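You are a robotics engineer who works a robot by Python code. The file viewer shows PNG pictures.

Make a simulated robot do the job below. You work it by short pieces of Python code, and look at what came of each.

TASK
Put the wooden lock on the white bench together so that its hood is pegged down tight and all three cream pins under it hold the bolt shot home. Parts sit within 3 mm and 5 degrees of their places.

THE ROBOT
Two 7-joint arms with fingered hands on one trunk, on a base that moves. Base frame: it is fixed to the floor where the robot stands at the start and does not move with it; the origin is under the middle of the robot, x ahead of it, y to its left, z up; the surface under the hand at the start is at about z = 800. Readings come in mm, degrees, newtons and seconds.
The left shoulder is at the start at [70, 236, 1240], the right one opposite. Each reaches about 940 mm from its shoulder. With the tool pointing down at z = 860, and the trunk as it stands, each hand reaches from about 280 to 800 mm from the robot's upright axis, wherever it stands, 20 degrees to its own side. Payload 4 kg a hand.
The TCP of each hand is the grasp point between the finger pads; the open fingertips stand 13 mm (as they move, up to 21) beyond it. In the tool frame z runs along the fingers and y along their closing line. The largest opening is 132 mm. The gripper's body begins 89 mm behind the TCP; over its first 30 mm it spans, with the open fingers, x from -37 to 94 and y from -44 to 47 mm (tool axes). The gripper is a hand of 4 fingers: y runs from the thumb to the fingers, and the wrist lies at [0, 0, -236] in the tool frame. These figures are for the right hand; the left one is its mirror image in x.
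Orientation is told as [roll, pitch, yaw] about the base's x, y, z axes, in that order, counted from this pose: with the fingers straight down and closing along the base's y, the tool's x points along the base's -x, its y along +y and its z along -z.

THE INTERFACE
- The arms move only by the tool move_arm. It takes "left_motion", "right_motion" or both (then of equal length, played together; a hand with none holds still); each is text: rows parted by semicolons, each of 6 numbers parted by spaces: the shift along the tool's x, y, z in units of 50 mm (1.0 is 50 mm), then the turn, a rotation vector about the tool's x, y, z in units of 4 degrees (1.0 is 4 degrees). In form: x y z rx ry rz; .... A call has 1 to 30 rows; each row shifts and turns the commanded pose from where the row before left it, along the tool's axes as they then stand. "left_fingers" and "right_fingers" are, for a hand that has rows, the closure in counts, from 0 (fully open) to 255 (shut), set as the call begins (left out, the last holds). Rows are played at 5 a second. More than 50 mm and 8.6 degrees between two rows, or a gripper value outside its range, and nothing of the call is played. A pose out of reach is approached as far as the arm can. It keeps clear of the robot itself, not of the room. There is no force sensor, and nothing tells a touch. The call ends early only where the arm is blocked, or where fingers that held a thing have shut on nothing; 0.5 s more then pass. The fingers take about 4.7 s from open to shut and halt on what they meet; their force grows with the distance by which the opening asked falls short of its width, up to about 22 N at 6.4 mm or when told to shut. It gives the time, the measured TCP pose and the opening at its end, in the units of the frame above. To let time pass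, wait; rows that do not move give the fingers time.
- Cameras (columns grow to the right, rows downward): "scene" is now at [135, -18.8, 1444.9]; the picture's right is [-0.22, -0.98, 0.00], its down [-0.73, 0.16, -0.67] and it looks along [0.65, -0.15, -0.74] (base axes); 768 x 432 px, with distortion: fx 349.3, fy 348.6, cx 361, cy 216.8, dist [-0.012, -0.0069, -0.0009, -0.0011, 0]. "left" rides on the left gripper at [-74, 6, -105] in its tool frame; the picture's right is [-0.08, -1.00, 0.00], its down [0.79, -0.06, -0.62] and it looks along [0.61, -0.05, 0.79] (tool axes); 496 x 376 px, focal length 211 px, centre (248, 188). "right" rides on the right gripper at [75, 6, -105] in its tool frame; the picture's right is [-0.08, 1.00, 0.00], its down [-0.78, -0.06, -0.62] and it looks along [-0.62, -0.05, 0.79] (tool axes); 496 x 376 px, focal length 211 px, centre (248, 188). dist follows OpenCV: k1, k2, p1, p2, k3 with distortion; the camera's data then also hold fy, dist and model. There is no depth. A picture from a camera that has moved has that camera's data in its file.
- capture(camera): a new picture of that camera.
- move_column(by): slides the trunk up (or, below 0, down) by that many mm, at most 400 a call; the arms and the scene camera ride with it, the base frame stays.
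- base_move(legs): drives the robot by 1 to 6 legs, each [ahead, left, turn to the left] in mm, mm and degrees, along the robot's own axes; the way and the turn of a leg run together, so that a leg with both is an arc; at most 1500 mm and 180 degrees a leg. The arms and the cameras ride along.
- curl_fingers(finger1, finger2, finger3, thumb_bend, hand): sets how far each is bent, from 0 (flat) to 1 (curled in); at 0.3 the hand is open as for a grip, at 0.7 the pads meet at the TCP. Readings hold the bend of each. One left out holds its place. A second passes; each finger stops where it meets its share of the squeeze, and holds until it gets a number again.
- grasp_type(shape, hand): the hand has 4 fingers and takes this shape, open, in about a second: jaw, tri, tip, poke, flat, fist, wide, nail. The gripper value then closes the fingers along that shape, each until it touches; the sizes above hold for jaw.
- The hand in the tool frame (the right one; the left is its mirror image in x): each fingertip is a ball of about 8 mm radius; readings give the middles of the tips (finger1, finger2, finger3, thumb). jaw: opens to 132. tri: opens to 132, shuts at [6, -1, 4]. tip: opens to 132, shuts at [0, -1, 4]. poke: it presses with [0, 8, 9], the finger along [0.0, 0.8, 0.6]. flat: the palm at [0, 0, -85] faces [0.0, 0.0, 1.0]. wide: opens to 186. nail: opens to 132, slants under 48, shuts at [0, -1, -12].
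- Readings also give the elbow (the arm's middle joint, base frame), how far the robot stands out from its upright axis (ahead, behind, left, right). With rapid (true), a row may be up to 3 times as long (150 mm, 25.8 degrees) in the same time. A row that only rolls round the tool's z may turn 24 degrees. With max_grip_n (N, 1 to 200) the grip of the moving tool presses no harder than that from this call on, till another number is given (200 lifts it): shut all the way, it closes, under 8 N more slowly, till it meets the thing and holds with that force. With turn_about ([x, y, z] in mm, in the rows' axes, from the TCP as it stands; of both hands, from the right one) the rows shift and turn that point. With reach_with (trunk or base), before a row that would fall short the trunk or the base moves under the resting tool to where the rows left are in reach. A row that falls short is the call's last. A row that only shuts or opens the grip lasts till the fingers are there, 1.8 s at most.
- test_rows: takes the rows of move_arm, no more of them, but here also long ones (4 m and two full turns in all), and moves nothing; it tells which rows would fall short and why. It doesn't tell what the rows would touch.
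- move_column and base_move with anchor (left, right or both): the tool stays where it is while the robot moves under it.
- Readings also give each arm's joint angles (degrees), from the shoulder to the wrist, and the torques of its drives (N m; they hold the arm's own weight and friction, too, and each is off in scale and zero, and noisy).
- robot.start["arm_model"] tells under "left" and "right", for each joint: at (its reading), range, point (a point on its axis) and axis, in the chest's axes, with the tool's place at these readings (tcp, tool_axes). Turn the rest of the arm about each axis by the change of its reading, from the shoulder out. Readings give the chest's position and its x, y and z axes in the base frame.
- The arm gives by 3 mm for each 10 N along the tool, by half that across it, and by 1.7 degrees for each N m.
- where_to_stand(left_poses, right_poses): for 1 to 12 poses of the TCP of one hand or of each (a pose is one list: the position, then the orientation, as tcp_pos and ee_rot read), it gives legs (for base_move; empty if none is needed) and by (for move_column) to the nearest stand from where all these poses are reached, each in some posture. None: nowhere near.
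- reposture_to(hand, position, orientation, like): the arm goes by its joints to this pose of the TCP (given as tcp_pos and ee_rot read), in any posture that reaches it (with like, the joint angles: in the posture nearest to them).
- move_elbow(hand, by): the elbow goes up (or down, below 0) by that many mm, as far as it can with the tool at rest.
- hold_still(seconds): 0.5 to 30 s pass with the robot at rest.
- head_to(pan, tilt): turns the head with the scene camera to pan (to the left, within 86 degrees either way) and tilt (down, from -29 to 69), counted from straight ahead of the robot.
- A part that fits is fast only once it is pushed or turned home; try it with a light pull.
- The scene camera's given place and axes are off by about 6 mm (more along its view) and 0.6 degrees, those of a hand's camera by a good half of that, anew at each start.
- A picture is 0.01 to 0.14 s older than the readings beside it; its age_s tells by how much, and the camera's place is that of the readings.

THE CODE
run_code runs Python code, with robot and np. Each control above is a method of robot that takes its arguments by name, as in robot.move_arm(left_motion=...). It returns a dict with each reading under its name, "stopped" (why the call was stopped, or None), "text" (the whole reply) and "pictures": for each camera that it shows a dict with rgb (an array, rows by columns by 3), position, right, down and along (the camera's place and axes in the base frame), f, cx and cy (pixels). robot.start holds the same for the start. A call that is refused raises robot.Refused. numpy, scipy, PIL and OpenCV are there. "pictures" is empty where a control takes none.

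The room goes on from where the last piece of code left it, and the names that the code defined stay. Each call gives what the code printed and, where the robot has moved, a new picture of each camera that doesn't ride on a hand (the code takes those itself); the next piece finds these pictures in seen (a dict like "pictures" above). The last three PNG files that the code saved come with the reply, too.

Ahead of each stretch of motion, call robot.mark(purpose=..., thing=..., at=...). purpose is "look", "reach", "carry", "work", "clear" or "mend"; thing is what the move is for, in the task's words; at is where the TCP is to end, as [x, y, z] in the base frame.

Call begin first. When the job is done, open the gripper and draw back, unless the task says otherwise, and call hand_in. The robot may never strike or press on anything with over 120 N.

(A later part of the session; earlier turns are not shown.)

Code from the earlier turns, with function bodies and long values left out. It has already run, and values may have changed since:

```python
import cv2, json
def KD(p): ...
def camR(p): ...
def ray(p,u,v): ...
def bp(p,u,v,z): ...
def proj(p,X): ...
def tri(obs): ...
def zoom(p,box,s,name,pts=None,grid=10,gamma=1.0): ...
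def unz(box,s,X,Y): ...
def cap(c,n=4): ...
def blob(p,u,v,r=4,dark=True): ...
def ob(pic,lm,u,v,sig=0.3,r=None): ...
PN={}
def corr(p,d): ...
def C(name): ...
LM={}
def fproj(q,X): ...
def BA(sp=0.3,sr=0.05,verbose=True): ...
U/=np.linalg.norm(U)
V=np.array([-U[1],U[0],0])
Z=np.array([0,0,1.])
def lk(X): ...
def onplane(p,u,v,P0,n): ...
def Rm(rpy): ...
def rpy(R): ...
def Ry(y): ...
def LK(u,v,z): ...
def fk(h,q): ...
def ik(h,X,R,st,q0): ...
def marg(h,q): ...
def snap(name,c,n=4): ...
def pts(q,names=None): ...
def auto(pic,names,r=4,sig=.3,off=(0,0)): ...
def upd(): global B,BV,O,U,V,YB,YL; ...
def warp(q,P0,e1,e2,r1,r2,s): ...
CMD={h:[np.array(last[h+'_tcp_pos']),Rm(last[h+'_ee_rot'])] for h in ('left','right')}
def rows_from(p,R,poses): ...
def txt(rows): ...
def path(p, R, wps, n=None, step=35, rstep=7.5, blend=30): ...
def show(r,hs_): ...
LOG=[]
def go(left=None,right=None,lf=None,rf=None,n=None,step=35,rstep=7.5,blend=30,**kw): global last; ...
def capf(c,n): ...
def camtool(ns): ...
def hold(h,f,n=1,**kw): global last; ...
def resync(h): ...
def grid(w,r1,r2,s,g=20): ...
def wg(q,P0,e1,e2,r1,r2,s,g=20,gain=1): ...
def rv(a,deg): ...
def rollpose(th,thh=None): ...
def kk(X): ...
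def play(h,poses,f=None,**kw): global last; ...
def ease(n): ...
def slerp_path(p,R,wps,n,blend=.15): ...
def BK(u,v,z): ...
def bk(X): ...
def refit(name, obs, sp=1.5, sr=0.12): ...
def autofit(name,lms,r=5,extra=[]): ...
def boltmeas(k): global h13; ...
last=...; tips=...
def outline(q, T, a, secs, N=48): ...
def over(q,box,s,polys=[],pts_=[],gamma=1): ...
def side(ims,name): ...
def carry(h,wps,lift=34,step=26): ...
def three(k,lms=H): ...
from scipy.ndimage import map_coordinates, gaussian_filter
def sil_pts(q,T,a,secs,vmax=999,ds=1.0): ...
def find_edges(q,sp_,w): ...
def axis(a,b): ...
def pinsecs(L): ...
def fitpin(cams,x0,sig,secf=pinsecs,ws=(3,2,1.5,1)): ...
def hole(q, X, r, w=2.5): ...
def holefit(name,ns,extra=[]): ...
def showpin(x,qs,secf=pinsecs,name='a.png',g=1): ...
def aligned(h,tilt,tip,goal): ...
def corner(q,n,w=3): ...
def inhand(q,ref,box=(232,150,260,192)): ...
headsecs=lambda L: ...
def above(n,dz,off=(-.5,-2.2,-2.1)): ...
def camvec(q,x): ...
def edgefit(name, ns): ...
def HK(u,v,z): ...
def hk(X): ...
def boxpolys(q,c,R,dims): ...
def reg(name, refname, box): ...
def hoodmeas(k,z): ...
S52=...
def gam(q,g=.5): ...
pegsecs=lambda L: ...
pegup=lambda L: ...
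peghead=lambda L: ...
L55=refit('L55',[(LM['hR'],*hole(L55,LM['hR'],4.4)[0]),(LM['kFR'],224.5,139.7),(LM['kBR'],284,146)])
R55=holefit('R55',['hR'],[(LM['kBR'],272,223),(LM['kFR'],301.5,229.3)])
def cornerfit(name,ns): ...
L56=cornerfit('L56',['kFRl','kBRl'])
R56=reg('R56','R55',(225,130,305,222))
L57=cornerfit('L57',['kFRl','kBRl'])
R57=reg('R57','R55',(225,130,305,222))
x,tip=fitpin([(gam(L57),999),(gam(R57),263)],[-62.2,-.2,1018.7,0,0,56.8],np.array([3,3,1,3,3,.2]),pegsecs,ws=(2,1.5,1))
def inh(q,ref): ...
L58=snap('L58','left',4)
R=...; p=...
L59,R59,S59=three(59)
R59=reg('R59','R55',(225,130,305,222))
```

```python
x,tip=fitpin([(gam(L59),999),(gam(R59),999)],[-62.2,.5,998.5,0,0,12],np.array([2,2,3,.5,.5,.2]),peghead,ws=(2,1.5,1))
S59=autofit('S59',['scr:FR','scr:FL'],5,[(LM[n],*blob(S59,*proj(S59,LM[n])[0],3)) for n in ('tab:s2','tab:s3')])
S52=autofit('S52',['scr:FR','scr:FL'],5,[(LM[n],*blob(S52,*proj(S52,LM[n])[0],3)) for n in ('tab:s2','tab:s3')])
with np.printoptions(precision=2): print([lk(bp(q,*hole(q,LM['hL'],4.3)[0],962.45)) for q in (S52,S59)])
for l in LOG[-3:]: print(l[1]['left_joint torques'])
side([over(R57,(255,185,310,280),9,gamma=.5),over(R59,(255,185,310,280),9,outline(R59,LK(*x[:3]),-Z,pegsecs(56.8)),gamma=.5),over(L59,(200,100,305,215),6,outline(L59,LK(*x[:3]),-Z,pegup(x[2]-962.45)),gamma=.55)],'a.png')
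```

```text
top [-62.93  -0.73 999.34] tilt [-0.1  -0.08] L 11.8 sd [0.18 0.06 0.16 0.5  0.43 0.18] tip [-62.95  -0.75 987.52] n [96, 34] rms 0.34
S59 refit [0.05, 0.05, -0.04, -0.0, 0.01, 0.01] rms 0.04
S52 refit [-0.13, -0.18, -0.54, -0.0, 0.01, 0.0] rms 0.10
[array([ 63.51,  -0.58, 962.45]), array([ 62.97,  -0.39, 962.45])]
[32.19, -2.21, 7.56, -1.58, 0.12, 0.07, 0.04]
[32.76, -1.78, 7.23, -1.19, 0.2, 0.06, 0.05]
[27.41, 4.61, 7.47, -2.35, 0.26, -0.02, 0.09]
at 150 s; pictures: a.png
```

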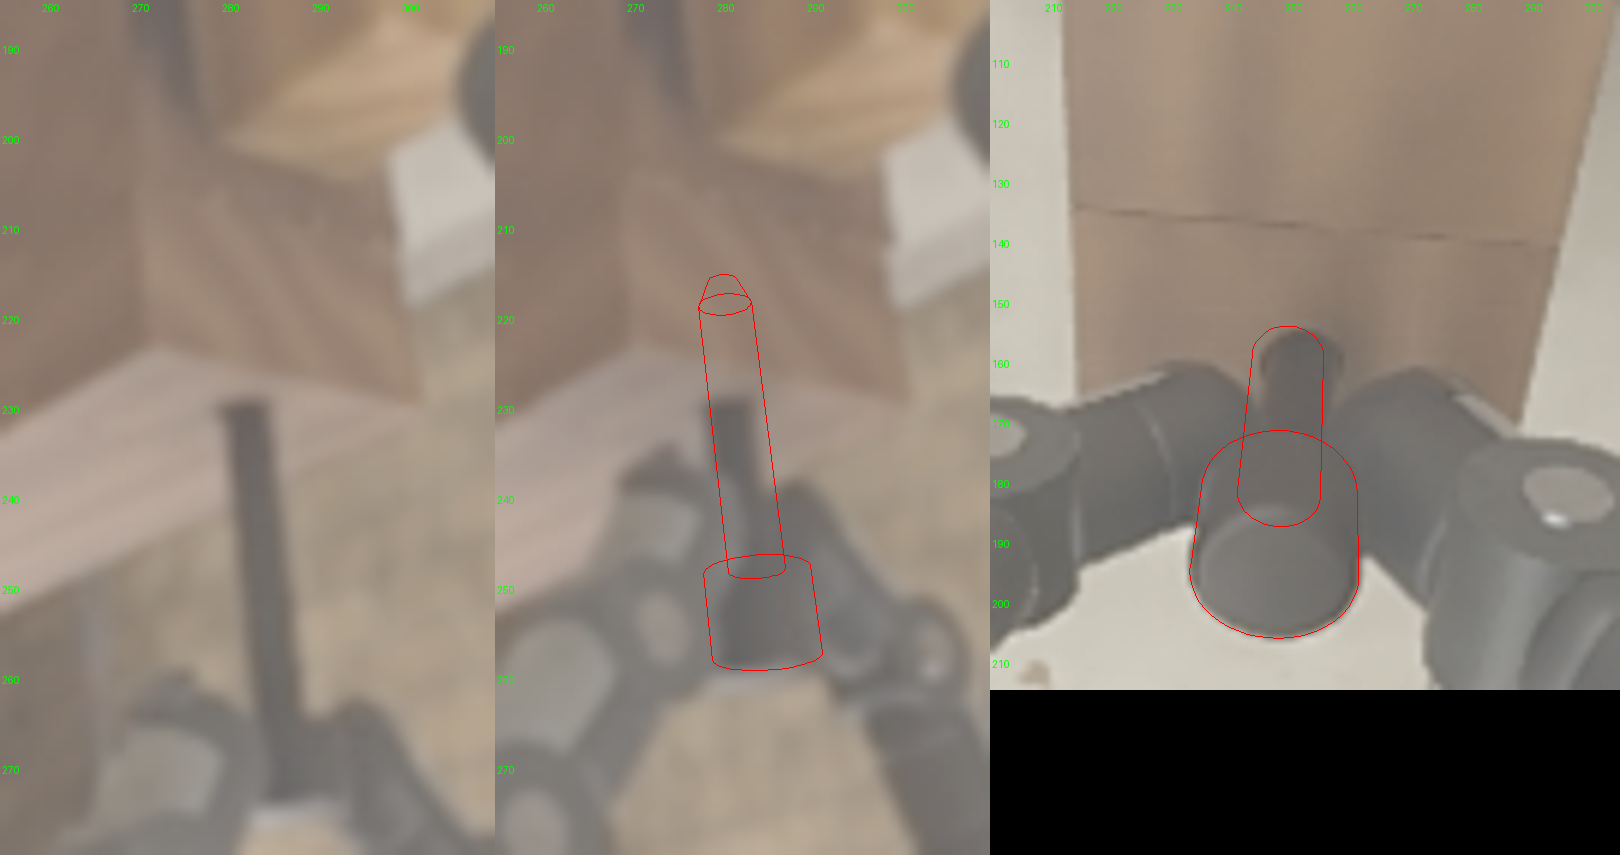

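```python
def edge_off(q,X,n,w=5):
    # offset along n (mm) of the strongest edge near X
    t=np.arange(-w,w,.1);uv=fproj(q,X+np.outer(t,n));im=q['rgb'].astype(float)
    pr=np.array([map_coordinates(im[...,c],[uv[:,1],uv[:,0]],order=3) for c in range(3)]);k=10
    g=np.linalg.norm(pr[:,2*k:]-pr[:,:-2*k],axis=0);tt=t[k:-k];g=np.clip(g-.6*g.max(),0,None);return float((g*tt).sum()/g.sum())
def hoodedges(Sk,Rk):
    a=[np.mean([edge_off(Sk,LK(u+d,-26,962.45),V,7) for d in(-4,-2,0,2,4)]) for u in (65,45,25)]
    b=[np.mean([edge_off(Rk,LK(u,v,z),(V-U)/2**.5,5) for z in(948,952,956)]) for u,v in((-75,26),(-75,-26))]
    c=[np.mean([edge_off(Rk,LK(u,v,z),(V-U)/2**.5,5) for z in(915,922,929)]) for u,v in((-75,-26),)]
    print('scene back edge',np.round(a,2).tolist(),'right cam corners',np.round(b,2).tolist(),'housing corner',np.round(c,2).tolist())
R59b=reg('R59','R55',(225,125,305,200));R57b=reg('R57','R55',(225,125,305,200))
hoodedges(S52,R55);hoodedges(S59,R59b)
side([over(L57,(150,0,350,230),4,[],pts(L57,['scr:FR','scr:BR','tab:s1']),.6),over(L59,(150,0,350,230),4,[],pts(L59,['scr:FR','scr:BR','tab:s1','kFR','kBR']),.6)],'a.png')
side([over(S52,(245,245,370,310),7),over(S59,(245,245,370,310),7)],'b.png')
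for q in (L55,L56,C('L58'),L59): print(lk(q['position']),[round(edge_off(q,LK(u,s*26,962.45),V,6),2) for u in(0,-45) for s in(1,-1)],lk(bp(q,*blob(q,*proj(q,LM['tab:s1'])[0],6),801.2)))
```

```text
reg 0.999 [0.019999999552965164, 0.03999999910593033]
reg 0.999 [0.029999999329447746, -0.03999999910593033]
scene back edge [0.22, 0.03, -0.11] right cam corners [-0.4, -0.87] housing corner [1.48]
scene back edge [0.14, -0.06, -0.35] right cam corners [-1.83, -2.44] housing corner [1.56]
[  11.4    1.3 1127.7] [1.39, -1.71, -0.31, -2.84] [-292.4   85.1  801.2]
[  12.8    1.4 1120.1] [1.01, -0.78, -0.33, -2.57] [-286.4   78.6  801.2]
[  11.7    1.8 1083.3] [-1.85, -0.75, -2.77, -1.81] [-263.4   82.3  801.2]
[  11.7    1.8 1083.3] [-1.84, -0.76, -2.77, -1.82] [-263.5   82.8  801.2]
at 150 s; pictures: a.png, b.png
```

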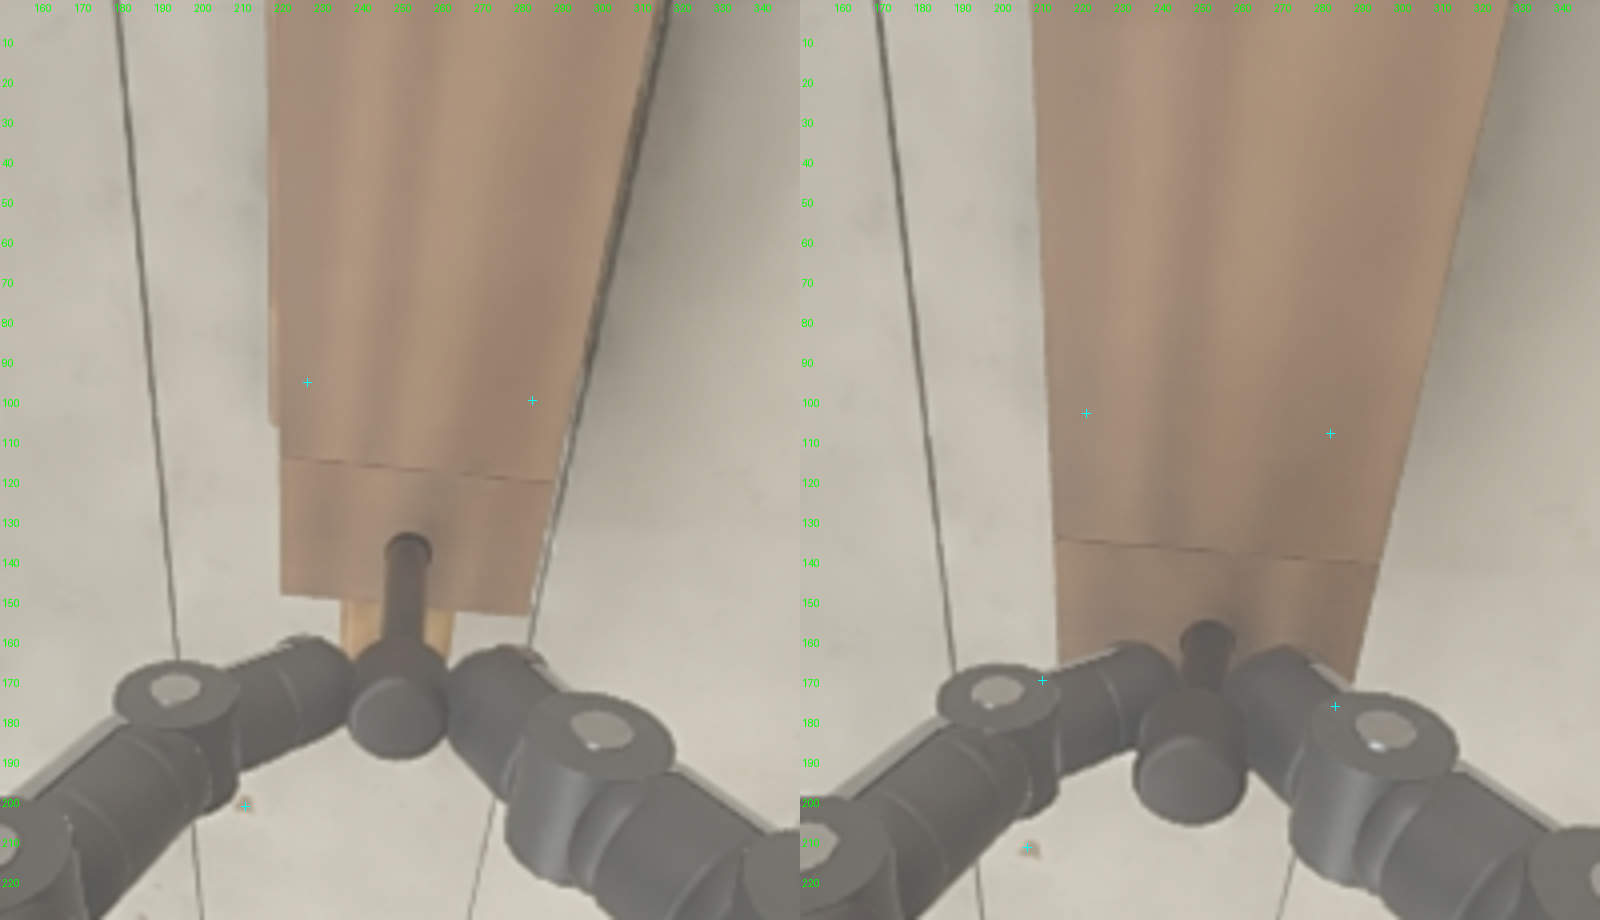

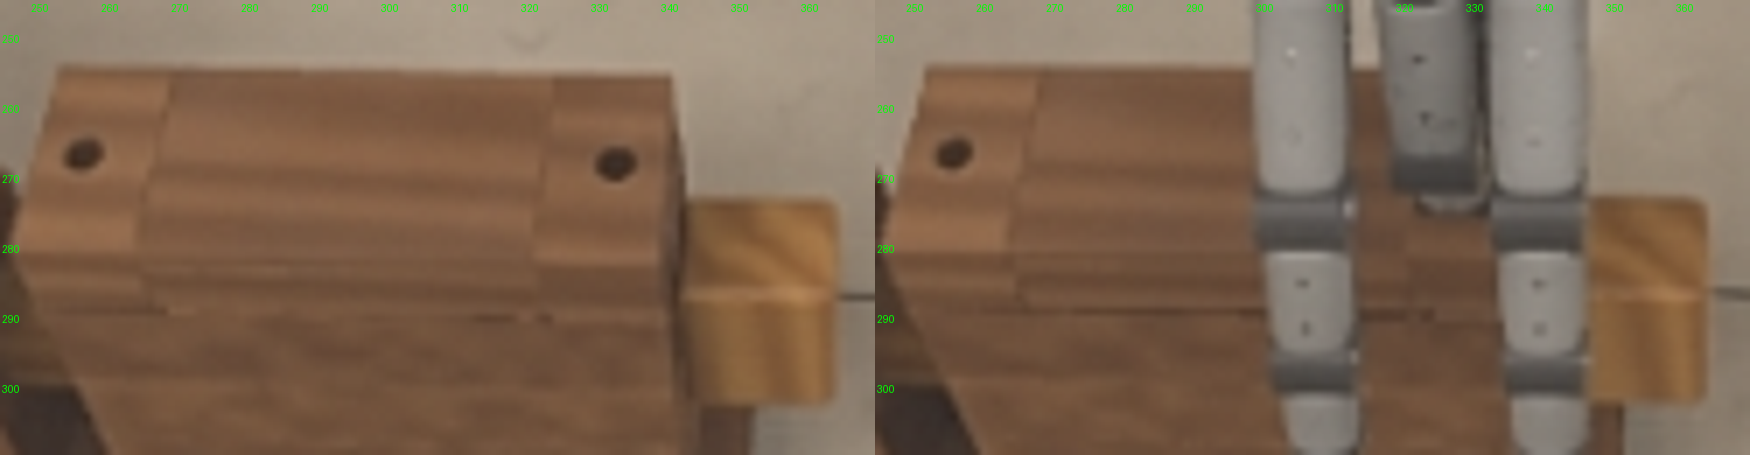

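```python
p,R=CMD['left'];PSQ=p-43.2*Z+.3*V
robot.mark(purpose='mend',thing='hood',at=[float(v) for v in PSQ])
hold('left',120)
L60,R60,S60=three(60);R60=reg('R60','R55',(225,125,305,200))
def sfit(k):
    q=C('S%d'%k);return autofit('S%d'%k,['scr:FR','scr:FL'],5,[(LM[n],*blob(q,*proj(q,LM[n])[0],3)) for n in ('tab:s2','tab:s3')])
S60=sfit(60);hoodedges(S60,R60)
side([over(R60,(235,185,330,280),8,outline(R60,LK(-62.8,0,992),-Z,pegsecs(56.8)),proj(R60,tips('left')),gamma=.5),over(L60,(160,100,340,230),5,[],proj(L60,tips('left')),gamma=.55)],'a.png')
print([lk(t) for t in tips('left')])
```

```text
t 152.3 stopped None chest [172.4, -33.4, 1239.6]
left tcp [617.9, -123.9, 983.9] [2.5, 1.1, 69.1] cmd [ 620.4 -124.   985.2] [ 2.6  1.1 69. ] gap 69.6 q [115.7, 4.5, -110.2, 100.0, -66.9, 24.6, -8.5]
[[-22.8, 102.0, -11.4], [0.3, 42.6, 5.2], [23.9, 101.2, -9.7], [-0.9, -43.1, 4.7]]
reg 0.997 [0.05000000074505806, 0.009999999776482582]
S60 refit [-0.06, -0.02, -0.1, -0.0, -0.0, -0.01] rms 0.11
scene back edge [0.16, -0.1, -0.17] right cam corners [-0.52, -2.53] housing corner [1.5]
[array([-39. , 100.2, 999.3]), array([-62.4,  41.6, 980.6]), array([-85.7,  99.5, 998.5]), array([-61.2, -44. , 977.3])]
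at 152 s; pictures: scene, a.png
```

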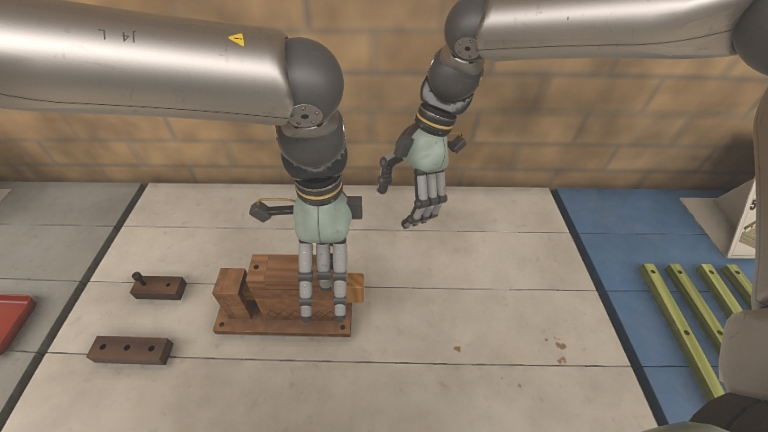

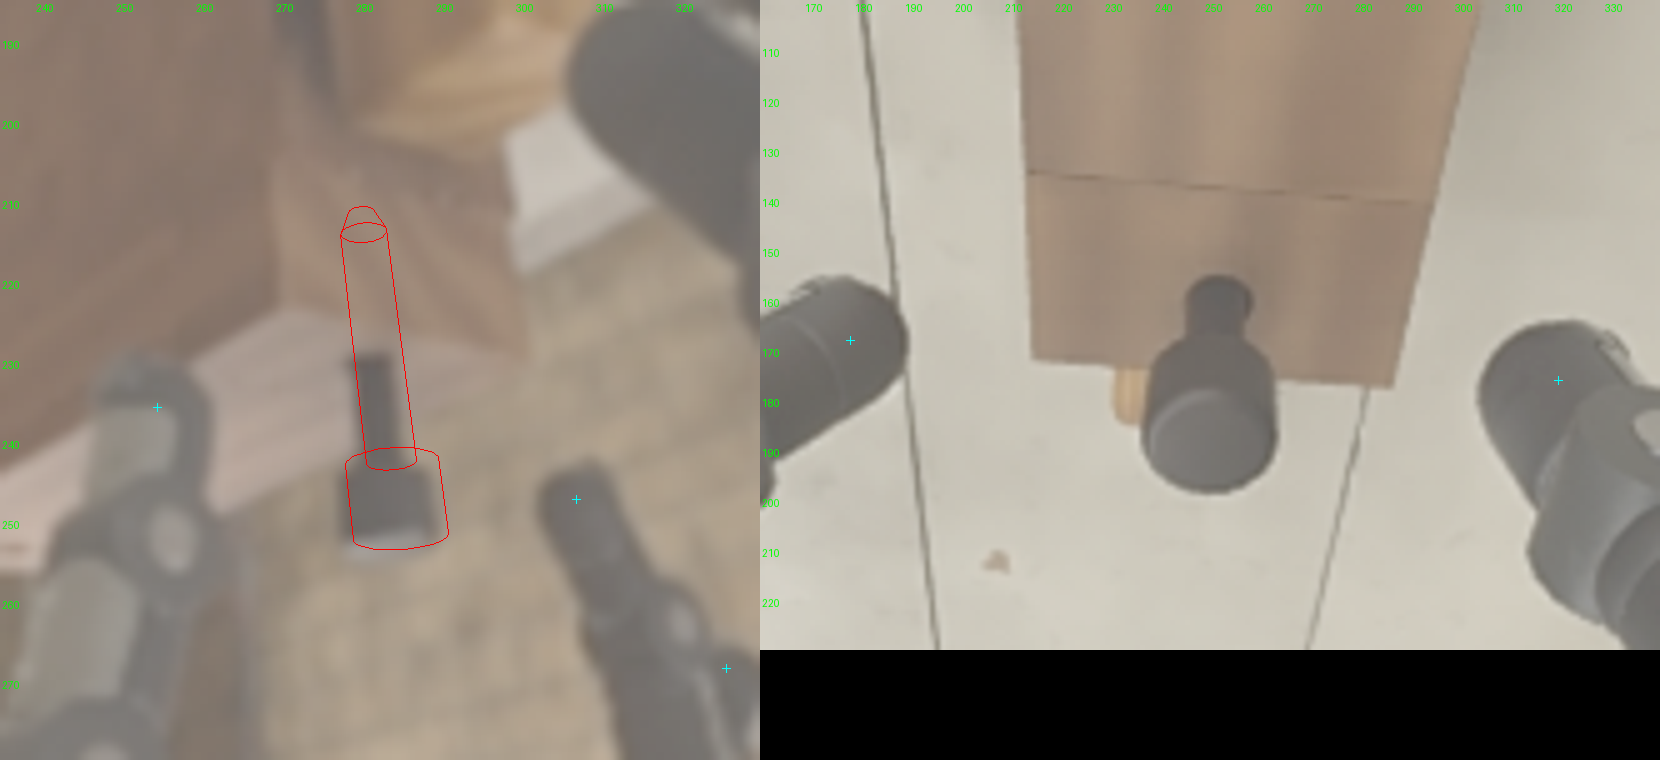

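```python
p,R=CMD['left'];go(left=[(p-42*Z+1.2*V+3*U,Rm([.6,0,YL]))],n=6,lf=135)
L61,R61,S61=three(61);R61=reg('R61','R55',(225,125,305,170))
print([lk(t) for t in tips('left')])
side([over(R61,(235,165,330,280),7,[],proj(R61,[LK(-59,-39,937.5),LK(-59,39,937.5)]),gamma=.5),over(L61,(150,100,350,270),5,[],proj(L61,tips('left')),gamma=.55)],'a.png')
```

```text
t 153.9 stopped None chest [172.4, -33.3, 1239.6]
left tcp [617.6, -120.9, 942.4] [0.6, -0.1, 69.1] cmd [ 620.4 -120.8  943.2] [ 0.6  0.  69. ] gap 62.5 q [112.0, 3.6, -112.6, 101.4, -65.2, 17.9, -6.8]
reg 0.997 [0.10000000149011612, -0.029999999329447746]
[array([-36.4, 103.1, 956. ]), array([-59.9,  38.7, 938.3]), array([-82. ,  99.8, 952.5]), array([-59.4, -40.5, 938. ])]
at 154 s; pictures: scene, a.png
```

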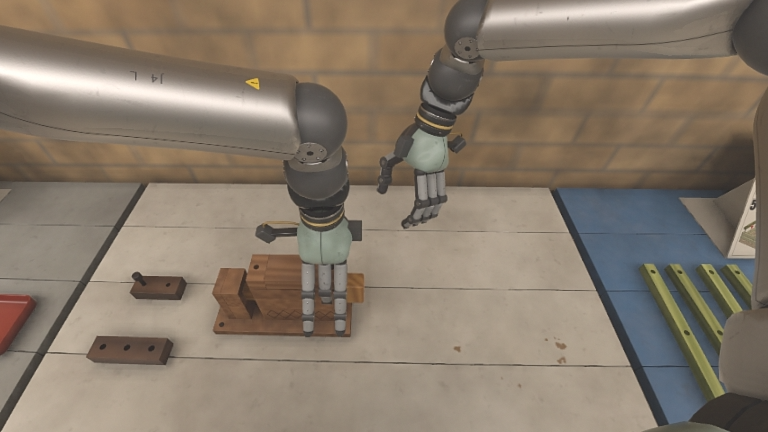

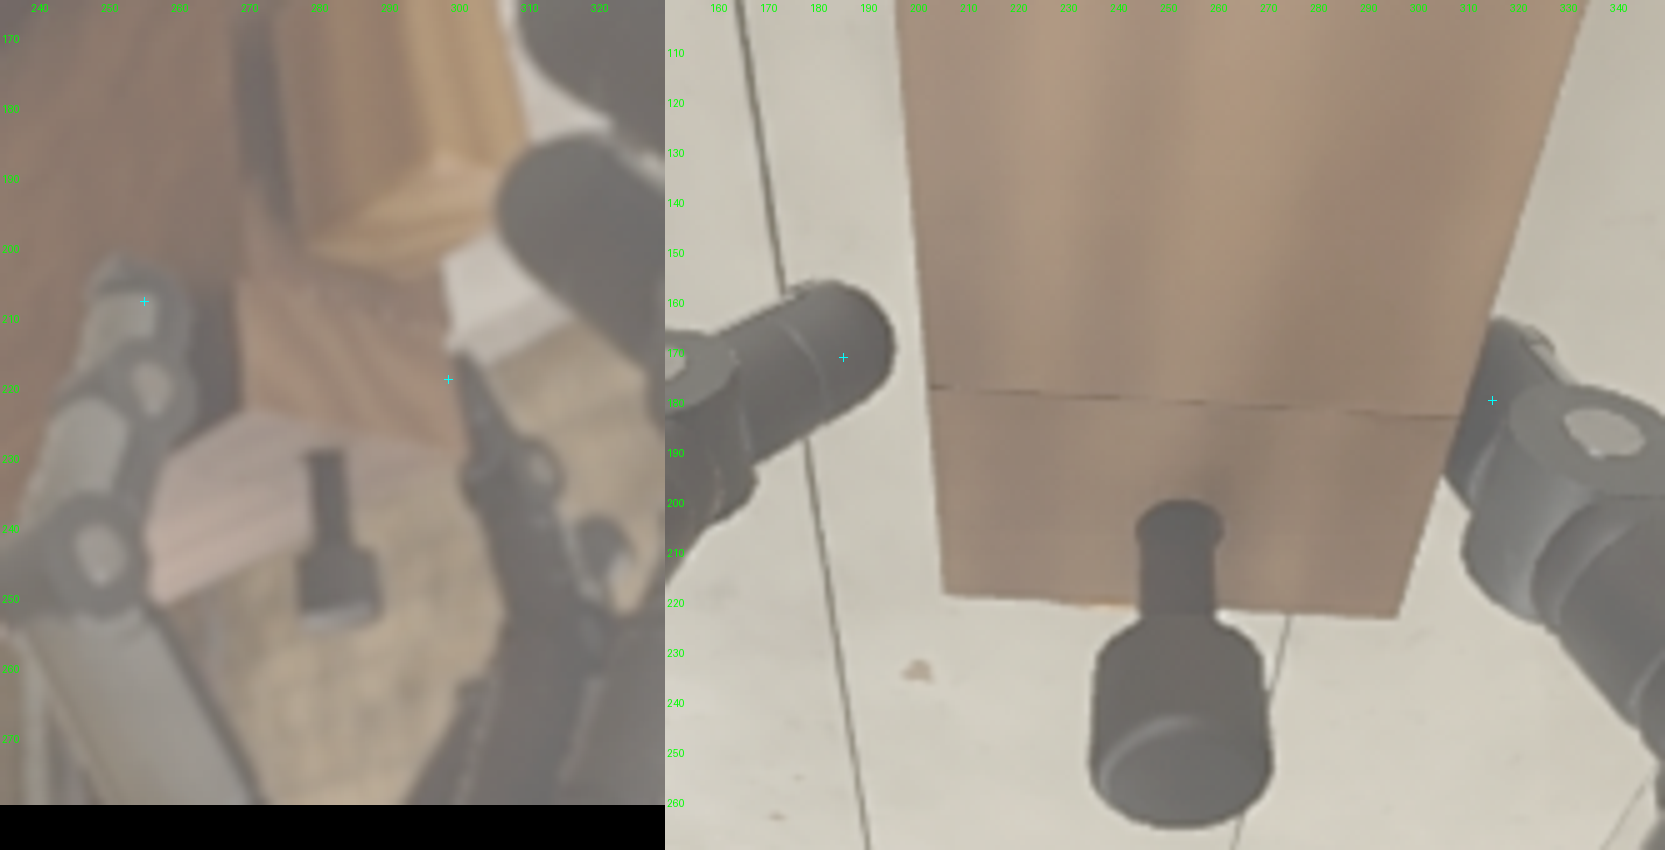

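```python
hold('left',166,max_grip_n=3)
L62,R62,S62=three(62);R62=reg('R62','R55',(225,125,305,170));S62=sfit(62);hoodedges(S62,R62)
x,tip=fitpin([(gam(R62),999)],[-62.8,0,993,0,0,12],np.array([.1,2,5,.2,.2,.2]),peghead,ws=(3,2,1.5,1))
side([over(R62,(235,165,330,280),7,outline(R62,LK(-62.8,0,993.5),-Z,pegup(31)),gamma=.5),over(L62,(150,100,350,270),5,gamma=.55)],'a.png')
```

```text
t 155.2 stopped None chest [172.6, -33.5, 1239.6]
left tcp [617.6, -121.1, 942.1] [0.6, -0.1, 69.0] cmd [ 620.4 -120.8  943.2] [ 0.6  0.  69. ] gap 49.6 q [112.0, 3.6, -112.6, 101.3, -65.2, 17.9, -6.8]
[[-23.5, 94.2, -5.1], [-0.7, 30.4, 4.8], [22.9, 96.1, -6.4], [0.3, -35.1, 3.6]]
reg 0.998 [0.07999999821186066, -0.019999999552965164]
S62 refit [0.89, -1.75, -0.47, 0.13, 0.06, 0.26] rms 1.93
scene back edge [-3.12, -2.99, -2.77] right cam corners [1.74, -0.3] housing corner [1.07]
top [-62.8    0.62 994.09] tilt [-0.01 -0.02] L 11.7 sd [0.1  0.21 0.24 0.2  0.2  0.3 ] tip [-62.8    0.61 982.39] n [41] rms 0.19
at 155 s; pictures: scene, a.png
```

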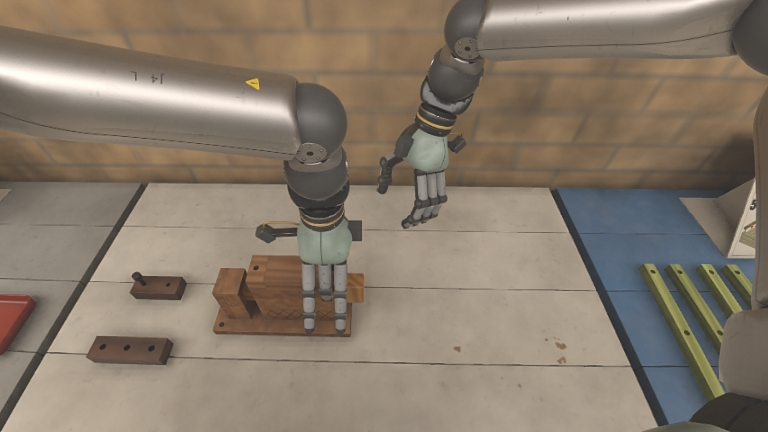

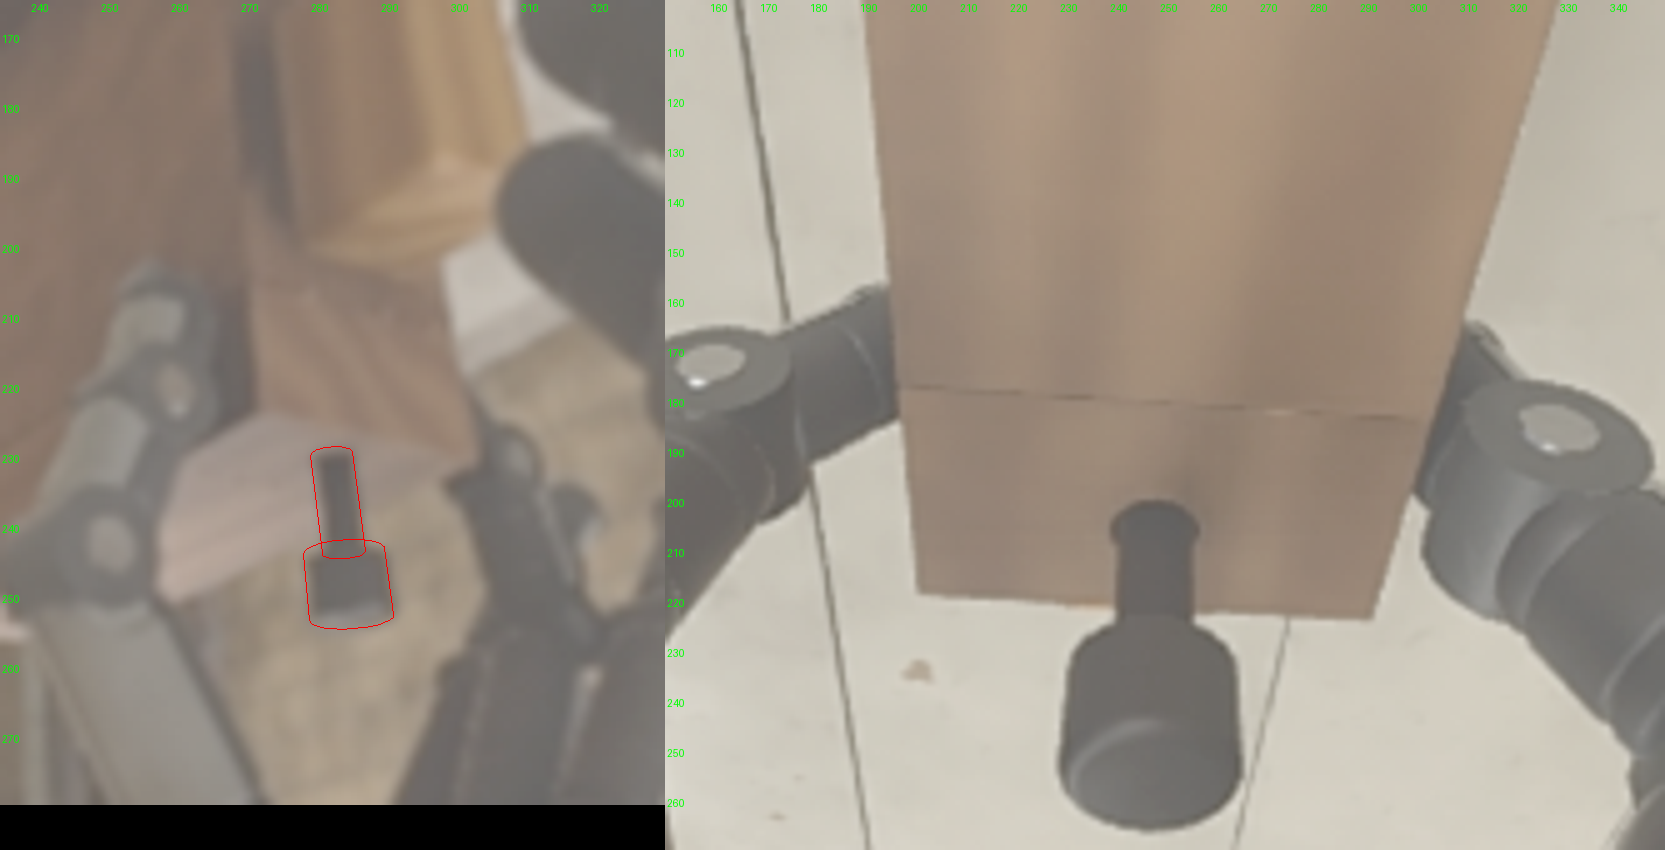

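```python
hold('left',133,max_grip_n=200)
p,R=CMD['left'];th=np.array(last['left_fingertips'][3]);print(th)
robot.mark(purpose='work',thing='first peg',at=[float(v) for v in LK(-62.8,41,987)])
go(left=[(p+72*Z-1*U,R),(p+74*Z-3*U+36*V,R),(p+70*Z-3.2*U+41.3*V,R)],step=18,blend=12)
L63,R63,S63=three(63);R63=reg('R63','R55',(225,125,305,170));S63=sfit(63);hoodedges(S63,R63)
print([lk(t) for t in tips('left')]);print(lk(bp(S63,*hole(S63,LM['hL'],4.3)[0],962.45)))
def ball(q,X,r):
    d=X-q['position'];d/=np.linalg.norm(d);return outline(q,X,d,[(0,r,0,r)])
side([over(R63,(245,205,320,295),9,outline(R63,LK(-62.8,0,994),-Z,pegup(31.5))+ball(R63,tips('left')[3],9),gamma=.5),over(L63,(240,100,360,220),7,outline(L63,LK(-62.8,0,994),-Z,pegup(31.5))+ball(L63,tips('left')[3],9),gamma=.55)],'a.png')
```

```text
t 156.8 stopped None chest [172.4, -33.4, 1239.6]
left tcp [617.4, -121.0, 942.3] [0.6, -0.1, 69.0] cmd [ 620.4 -120.8  943.2] [ 0.6  0.  69. ] gap 63.1 q [112.0, 3.6, -112.6, 101.3, -65.2, 17.9, -6.9]
[[-23.1, 102.2, -11.8], [-0.3, 39.0, 4.8], [22.7, 100.4, -9.8], [0.0, -40.6, 4.6]]
[  0.  -40.6   4.6]
t 159.1 stopped None chest [173.0, -31.8, 1239.8]
left tcp [575.7, -108.6, 1013.6] [0.6, -0.1, 69.0] cmd [ 580.6 -109.  1013.2] [ 0.6  0.  69. ] gap 63.0 q [119.3, 7.3, -105.1, 110.7, -69.1, 23.6, -0.2]
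reg 0.995 [0.10000000149011612, -0.05000000074505806]
S63 refit [1.32, 0.57, 0.59, -0.01, -0.06, -0.0] rms 0.46
scene back edge [2.28, 2.45, 2.25] right cam corners [1.35, 0.4] housing corner [1.85]
[array([ -39.7,  145.7, 1026.5]), array([ -62.5,   82.7, 1009.2]), array([ -85.5,  144. , 1024.4]), array([ -62.9,    3.1, 1008.6])]
[ 61.8   1.9 962.5]
at 159 s; pictures: scene, a.png
```

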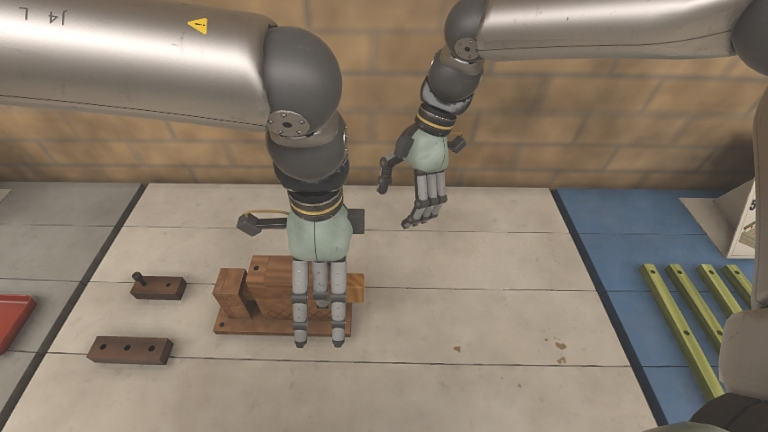

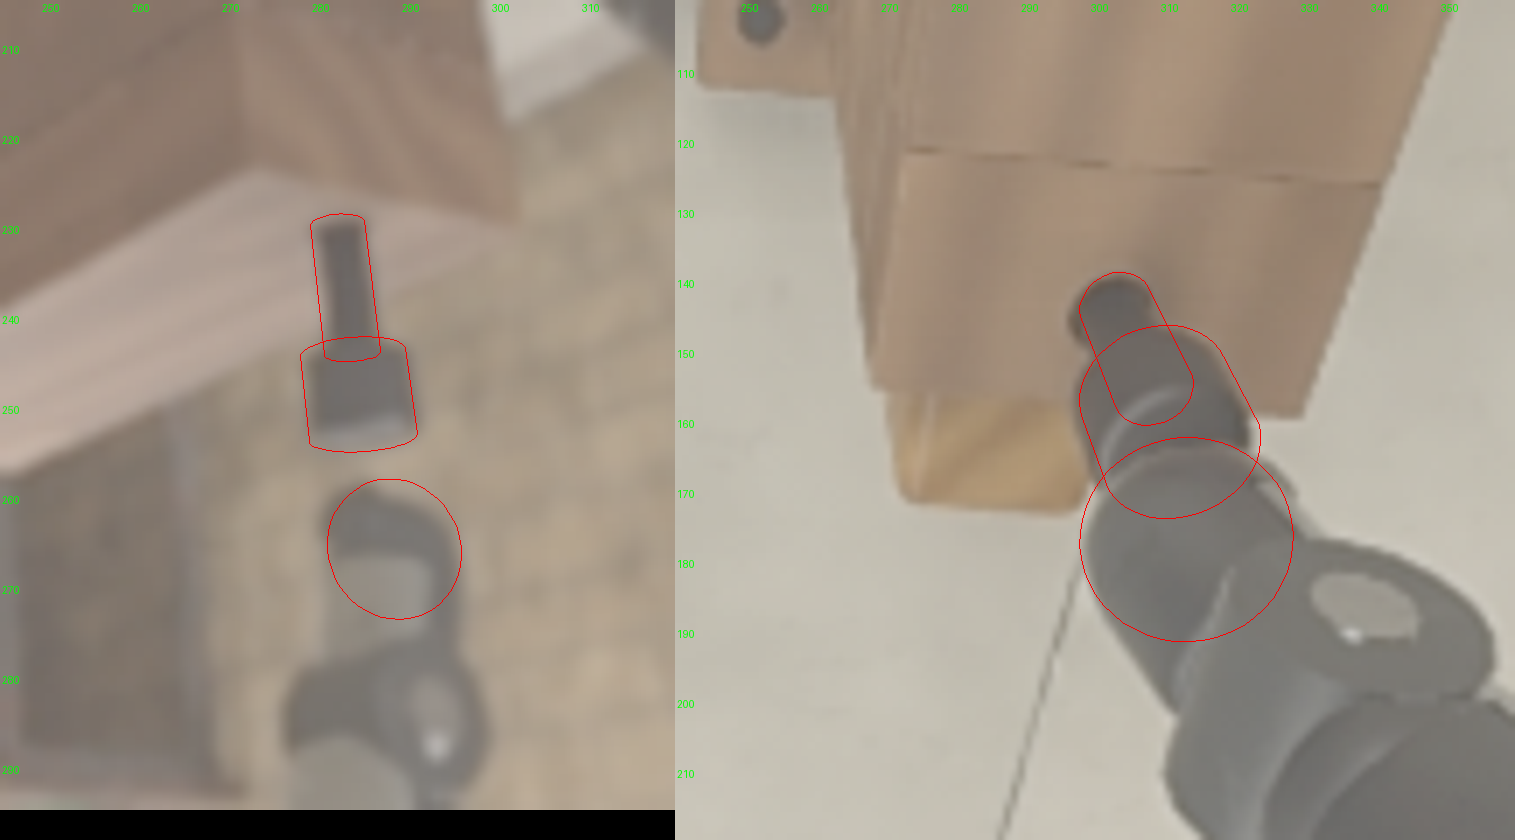

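```python
def sreg(k): return reg('S%d'%k,'S52',(205,290,285,340))
S63=sreg(63);print(lk(bp(S63,*hole(S63,LM['hL'],4.3)[0],962.45)))
print(last['left_joint torques'])
p,R=CMD['left'];play('left',[(p-dz*Z,R) for dz in (2,4.5,6.5,8,9.2,10.4,11.5)]);print(last['left_joint torques'])
L64,R64,S64=three(64);R64=reg('R64','R55',(225,125,305,170));S64=sreg(64);hoodedges(S64,R64)
side([over(R64,(245,205,320,295),9,outline(R64,LK(-62.8,0,994),-Z,pegup(31.5)),gamma=.5),over(L64,(240,100,360,220),7,gamma=.55)],'a.png')
```

```text
reg 0.988 [-0.1599999964237213, 0.03999999910593033]
[ 64.    1.1 962.5]
[26.13, 3.09, 7.47, -2.75, 0.13, 0.17, 0.0]
t 160.7 stopped None chest [172.0, -32.1, 1240.4]
left tcp [577.8, -108.9, 1005.0] [-0.4, 0.1, 68.9] cmd [ 580.6 -109.  1001.7] [ 0.6  0.  69. ] gap 62.9 q [118.5, 7.4, -105.7, 111.2, -68.6, 21.6, 0.1]
[[-23.1, 102.2, -11.8], [-0.3, 39.0, 4.8], [22.7, 100.4, -9.8], [-0.2, -41.8, 3.7]]
[20.43, 2.31, 4.67, -0.5, 0.13, 0.59, 0.12]
reg 0.996 [-0.019999999552965164, -0.10999999940395355]
reg 0.987 [-0.10999999940395355, -0.15000000596046448]
scene back edge [1.55, 1.62, 1.63] right cam corners [0.18, -0.1] housing corner [1.47]
at 161 s; pictures: scene, a.png
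```

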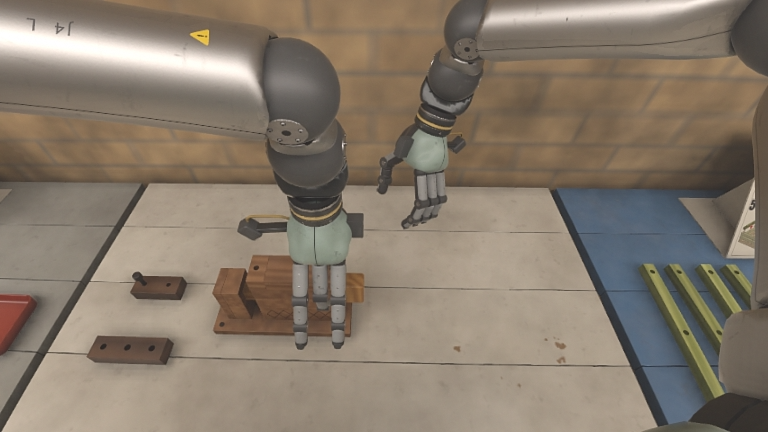

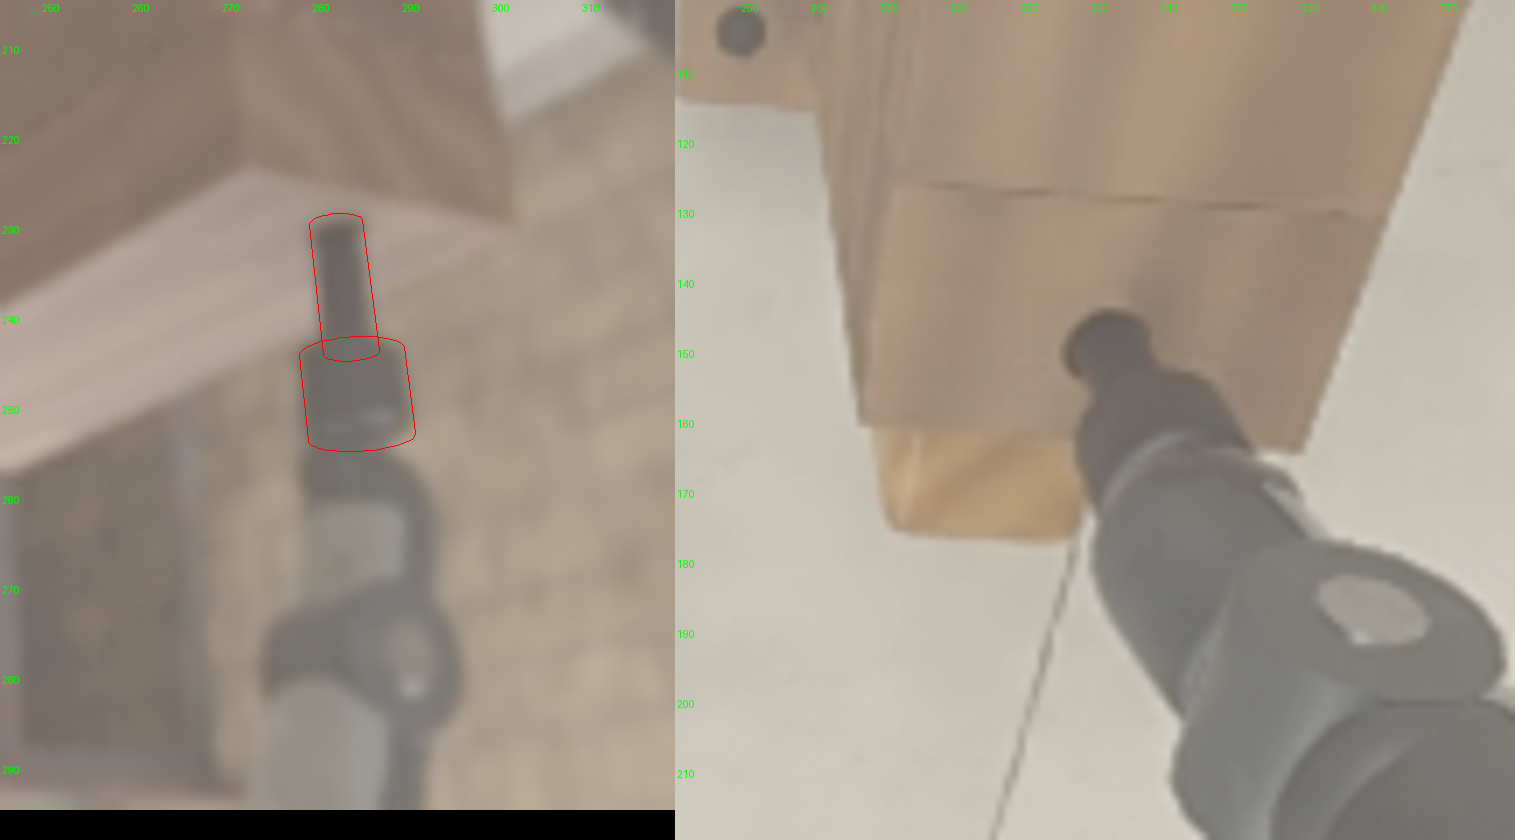

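```python
def sreg(k):
    # register on the fixed lock (keeper, base, left screw) and check on the knob
    return reg('S%d'%k,'S52',(205,292,288,340))
for k in (52,55,57,59,60,61,62,63,64):
    q=sreg(k)
    with np.printoptions(precision=2): print(k,lk(bp(q,*hole(q,LM['hL'],4.3)[0],962.45)),lk(bp(q,*blob(q,*proj(q,LM['scr:FL'])[0],5),820.1)),round(np.mean([edge_off(q,LK(u,-26,917),V,9) for u in (105,110,115,120,125)]),2))
over(L63,(215,0,380,185),6,gamma=.6).save('a.png')
side([over(sreg(k),(235,245,300,305),9) for k in (52,60,63)],'b.png')
```

```text
reg 1.0 [0.0, -0.0]
52 [ 63.51  -0.58 962.45] [154.05  37.54 820.1 ] -0.81
reg 0.954 [-0.41999998688697815, -0.05000000074505806]
55 [ 64.28  -0.64 962.45] [154.72  37.78 820.1 ] -0.84
reg 0.973 [-0.33000001311302185, -0.05999999865889549]
57 [ 64.22  -0.7  962.45] [154.85  37.76 820.1 ] -0.8
reg 0.969 [-0.36000001430511475, -0.07000000029802322]
59 [ 64.06  -0.6  962.45] [154.81  37.7  820.1 ] -0.8
reg 0.969 [-0.3100000023841858, -0.05999999865889549]
60 [ 64.16  -0.64 962.45] [154.82  37.42 820.1 ] -0.83
reg 0.965 [-0.3499999940395355, -0.03999999910593033]
61 [ 64.05  -0.63 962.45] [154.72  37.82 820.1 ] -0.84
reg 0.97 [-0.3700000047683716, -0.029999999329447746]
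62 [ 64.07   1.16 962.45] [154.73  37.8  820.1 ] -0.83
reg 0.99 [-0.14000000059604645, 0.05999999865889549]
63 [ 63.98   1.05 962.45] [154.79  37.74 820.1 ] -0.78
reg 0.988 [-0.09000000357627869, -0.12999999523162842]
64 [ 64.1    1.2  962.45] [154.55  37.53 820.1 ] -0.69
reg 1.0 [0.0, -0.0]
reg 0.969 [-0.3100000023841858, -0.05999999865889549]
reg 0.99 [-0.14000000059604645, 0.05999999865889549]
at 161 s; pictures: a.png, b.png
```

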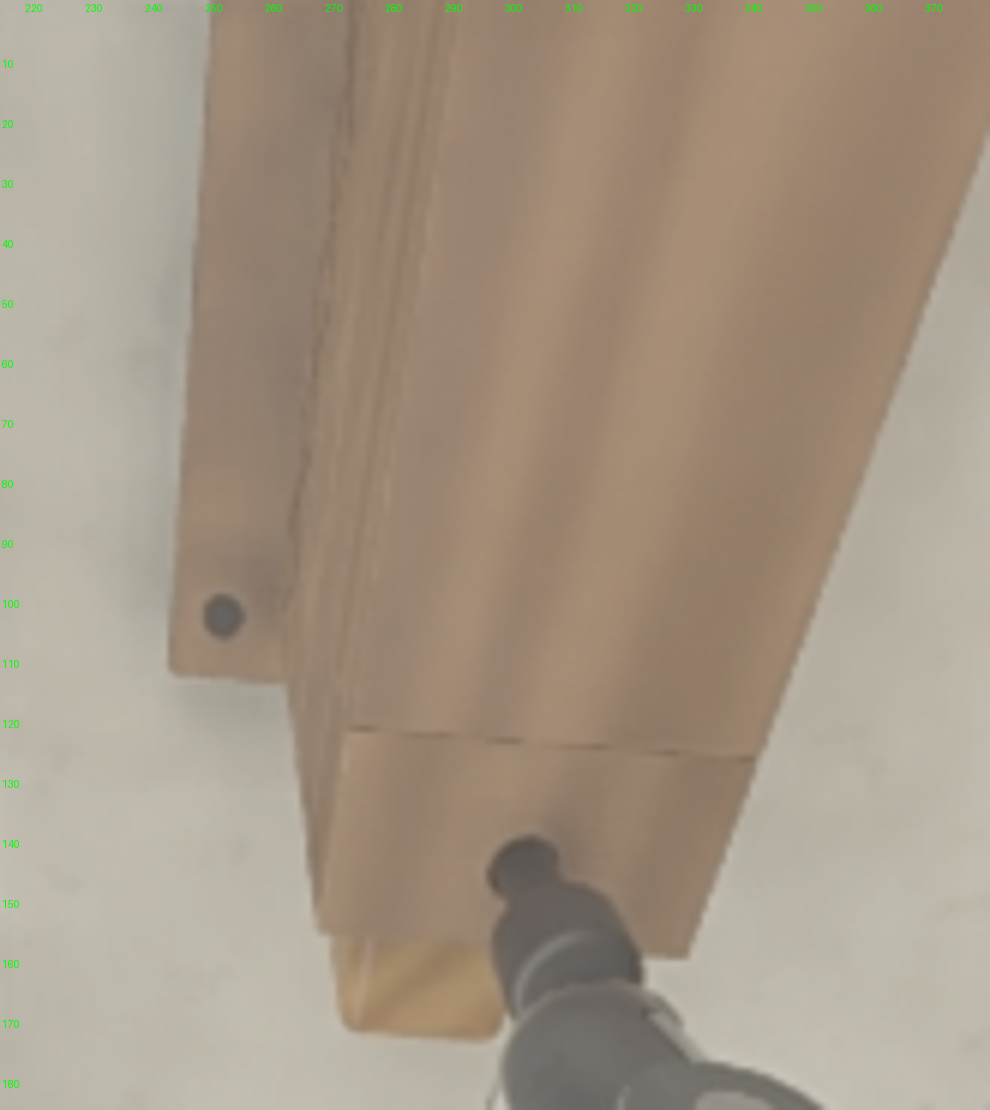

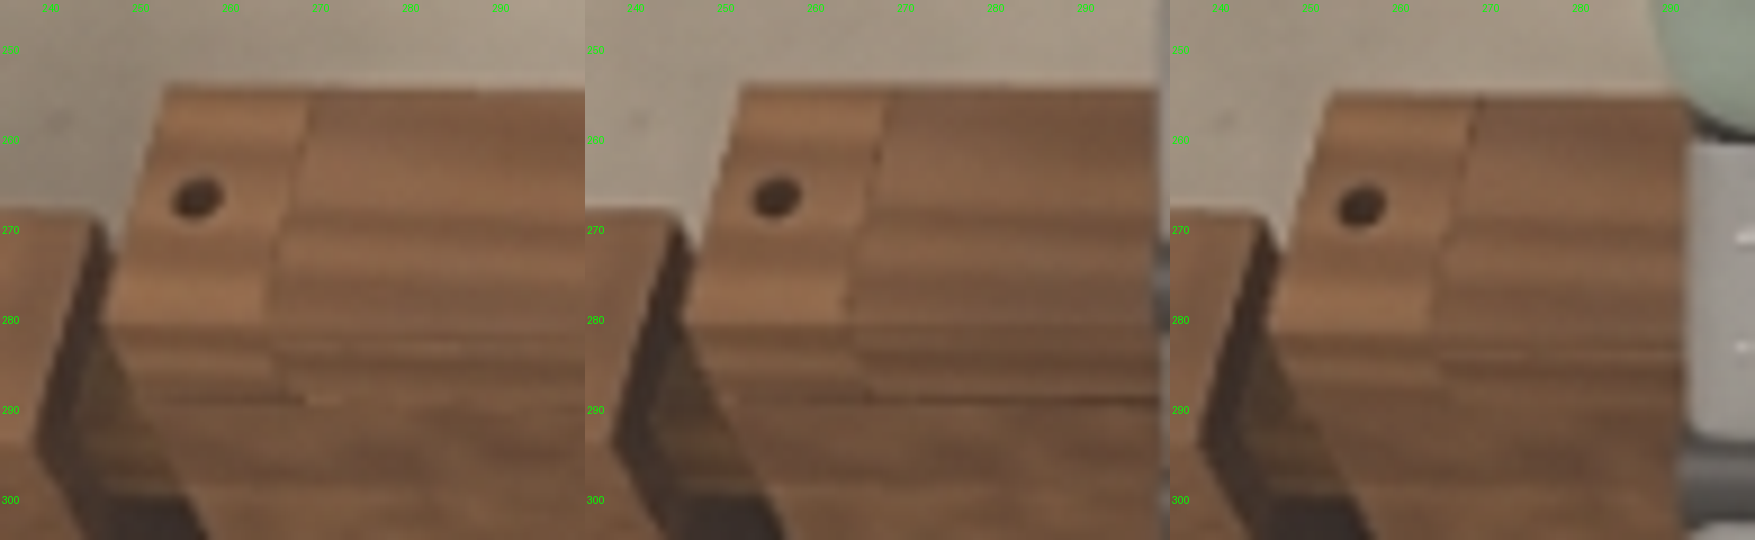

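```python
def pegtop(q,u,z):
    # height of the head's underside from the right camera
    zs=np.arange(z-12-7,z-12+7,.1);d=(V-U)/2**.5;im=q['rgb'].astype(float).mean(2);o=[]
    for s in(-5.3,5.3):
        uv=fproj(q,LK(u,0,0)+s*d+np.outer(zs,Z));pr=map_coordinates(im,[uv[:,1],uv[:,0]],order=3);g=np.clip(pr[:-20]-pr[20:],0,None);g=np.clip(g-.6*g.max(),0,None);o.append((g*zs[10:-10]).sum()/g.sum()+12)
    return np.mean(o)
z0=pegtop(R64,-62.8,994);print(z0);k=64;ims=[]
for i in range(3):
    p,R=CMD['left'];play('left',[(p-1.3*Z+.7*V,rv(U,.3)@R),(p-2.6*Z+1.2*V,rv(U,.5)@R)]);print(last['left_joint torques'])
    k+=1;Lk,Rk,Sk=three(k);Rk=reg('R%d'%k,'R55',(225,125,305,170));z=pegtop(Rk,-62.8,993);print('peg top',z)
    ims.append(over(Rk,(262,205,310,285),9,outline(Rk,LK(-62.8,0,994),-Z,pegup(31.5)),gamma=.5))
    if z<z0-1.2: break
side(ims+[over(Lk,(270,120,350,210),6,gamma=.55)],'a.png')
```

```text
992.1693247158912
t 161.4 stopped None chest [172.1, -32.1, 1240.3]
left tcp [576.1, -108.8, 1002.7] [0.1, 0.2, 69.0] cmd [ 579.5 -108.5  999.1] [ 1.1  0.  69. ] gap 63.4 q [118.1, 7.5, -105.8, 111.1, -68.5, 21.7, -0.1]
[[-23.1, 102.2, -11.8], [-0.3, 39.0, 4.8], [22.7, 100.4, -9.8], [0.2, -42.1, 4.2]]
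[19.86, 1.44, 4.6, -0.69, 0.07, 0.76, 0.09]
reg 0.998 [0.009999999776482582, -0.05999999865889549]
peg top 989.2847300281678
at 161 s; pictures: scene, a.png
```

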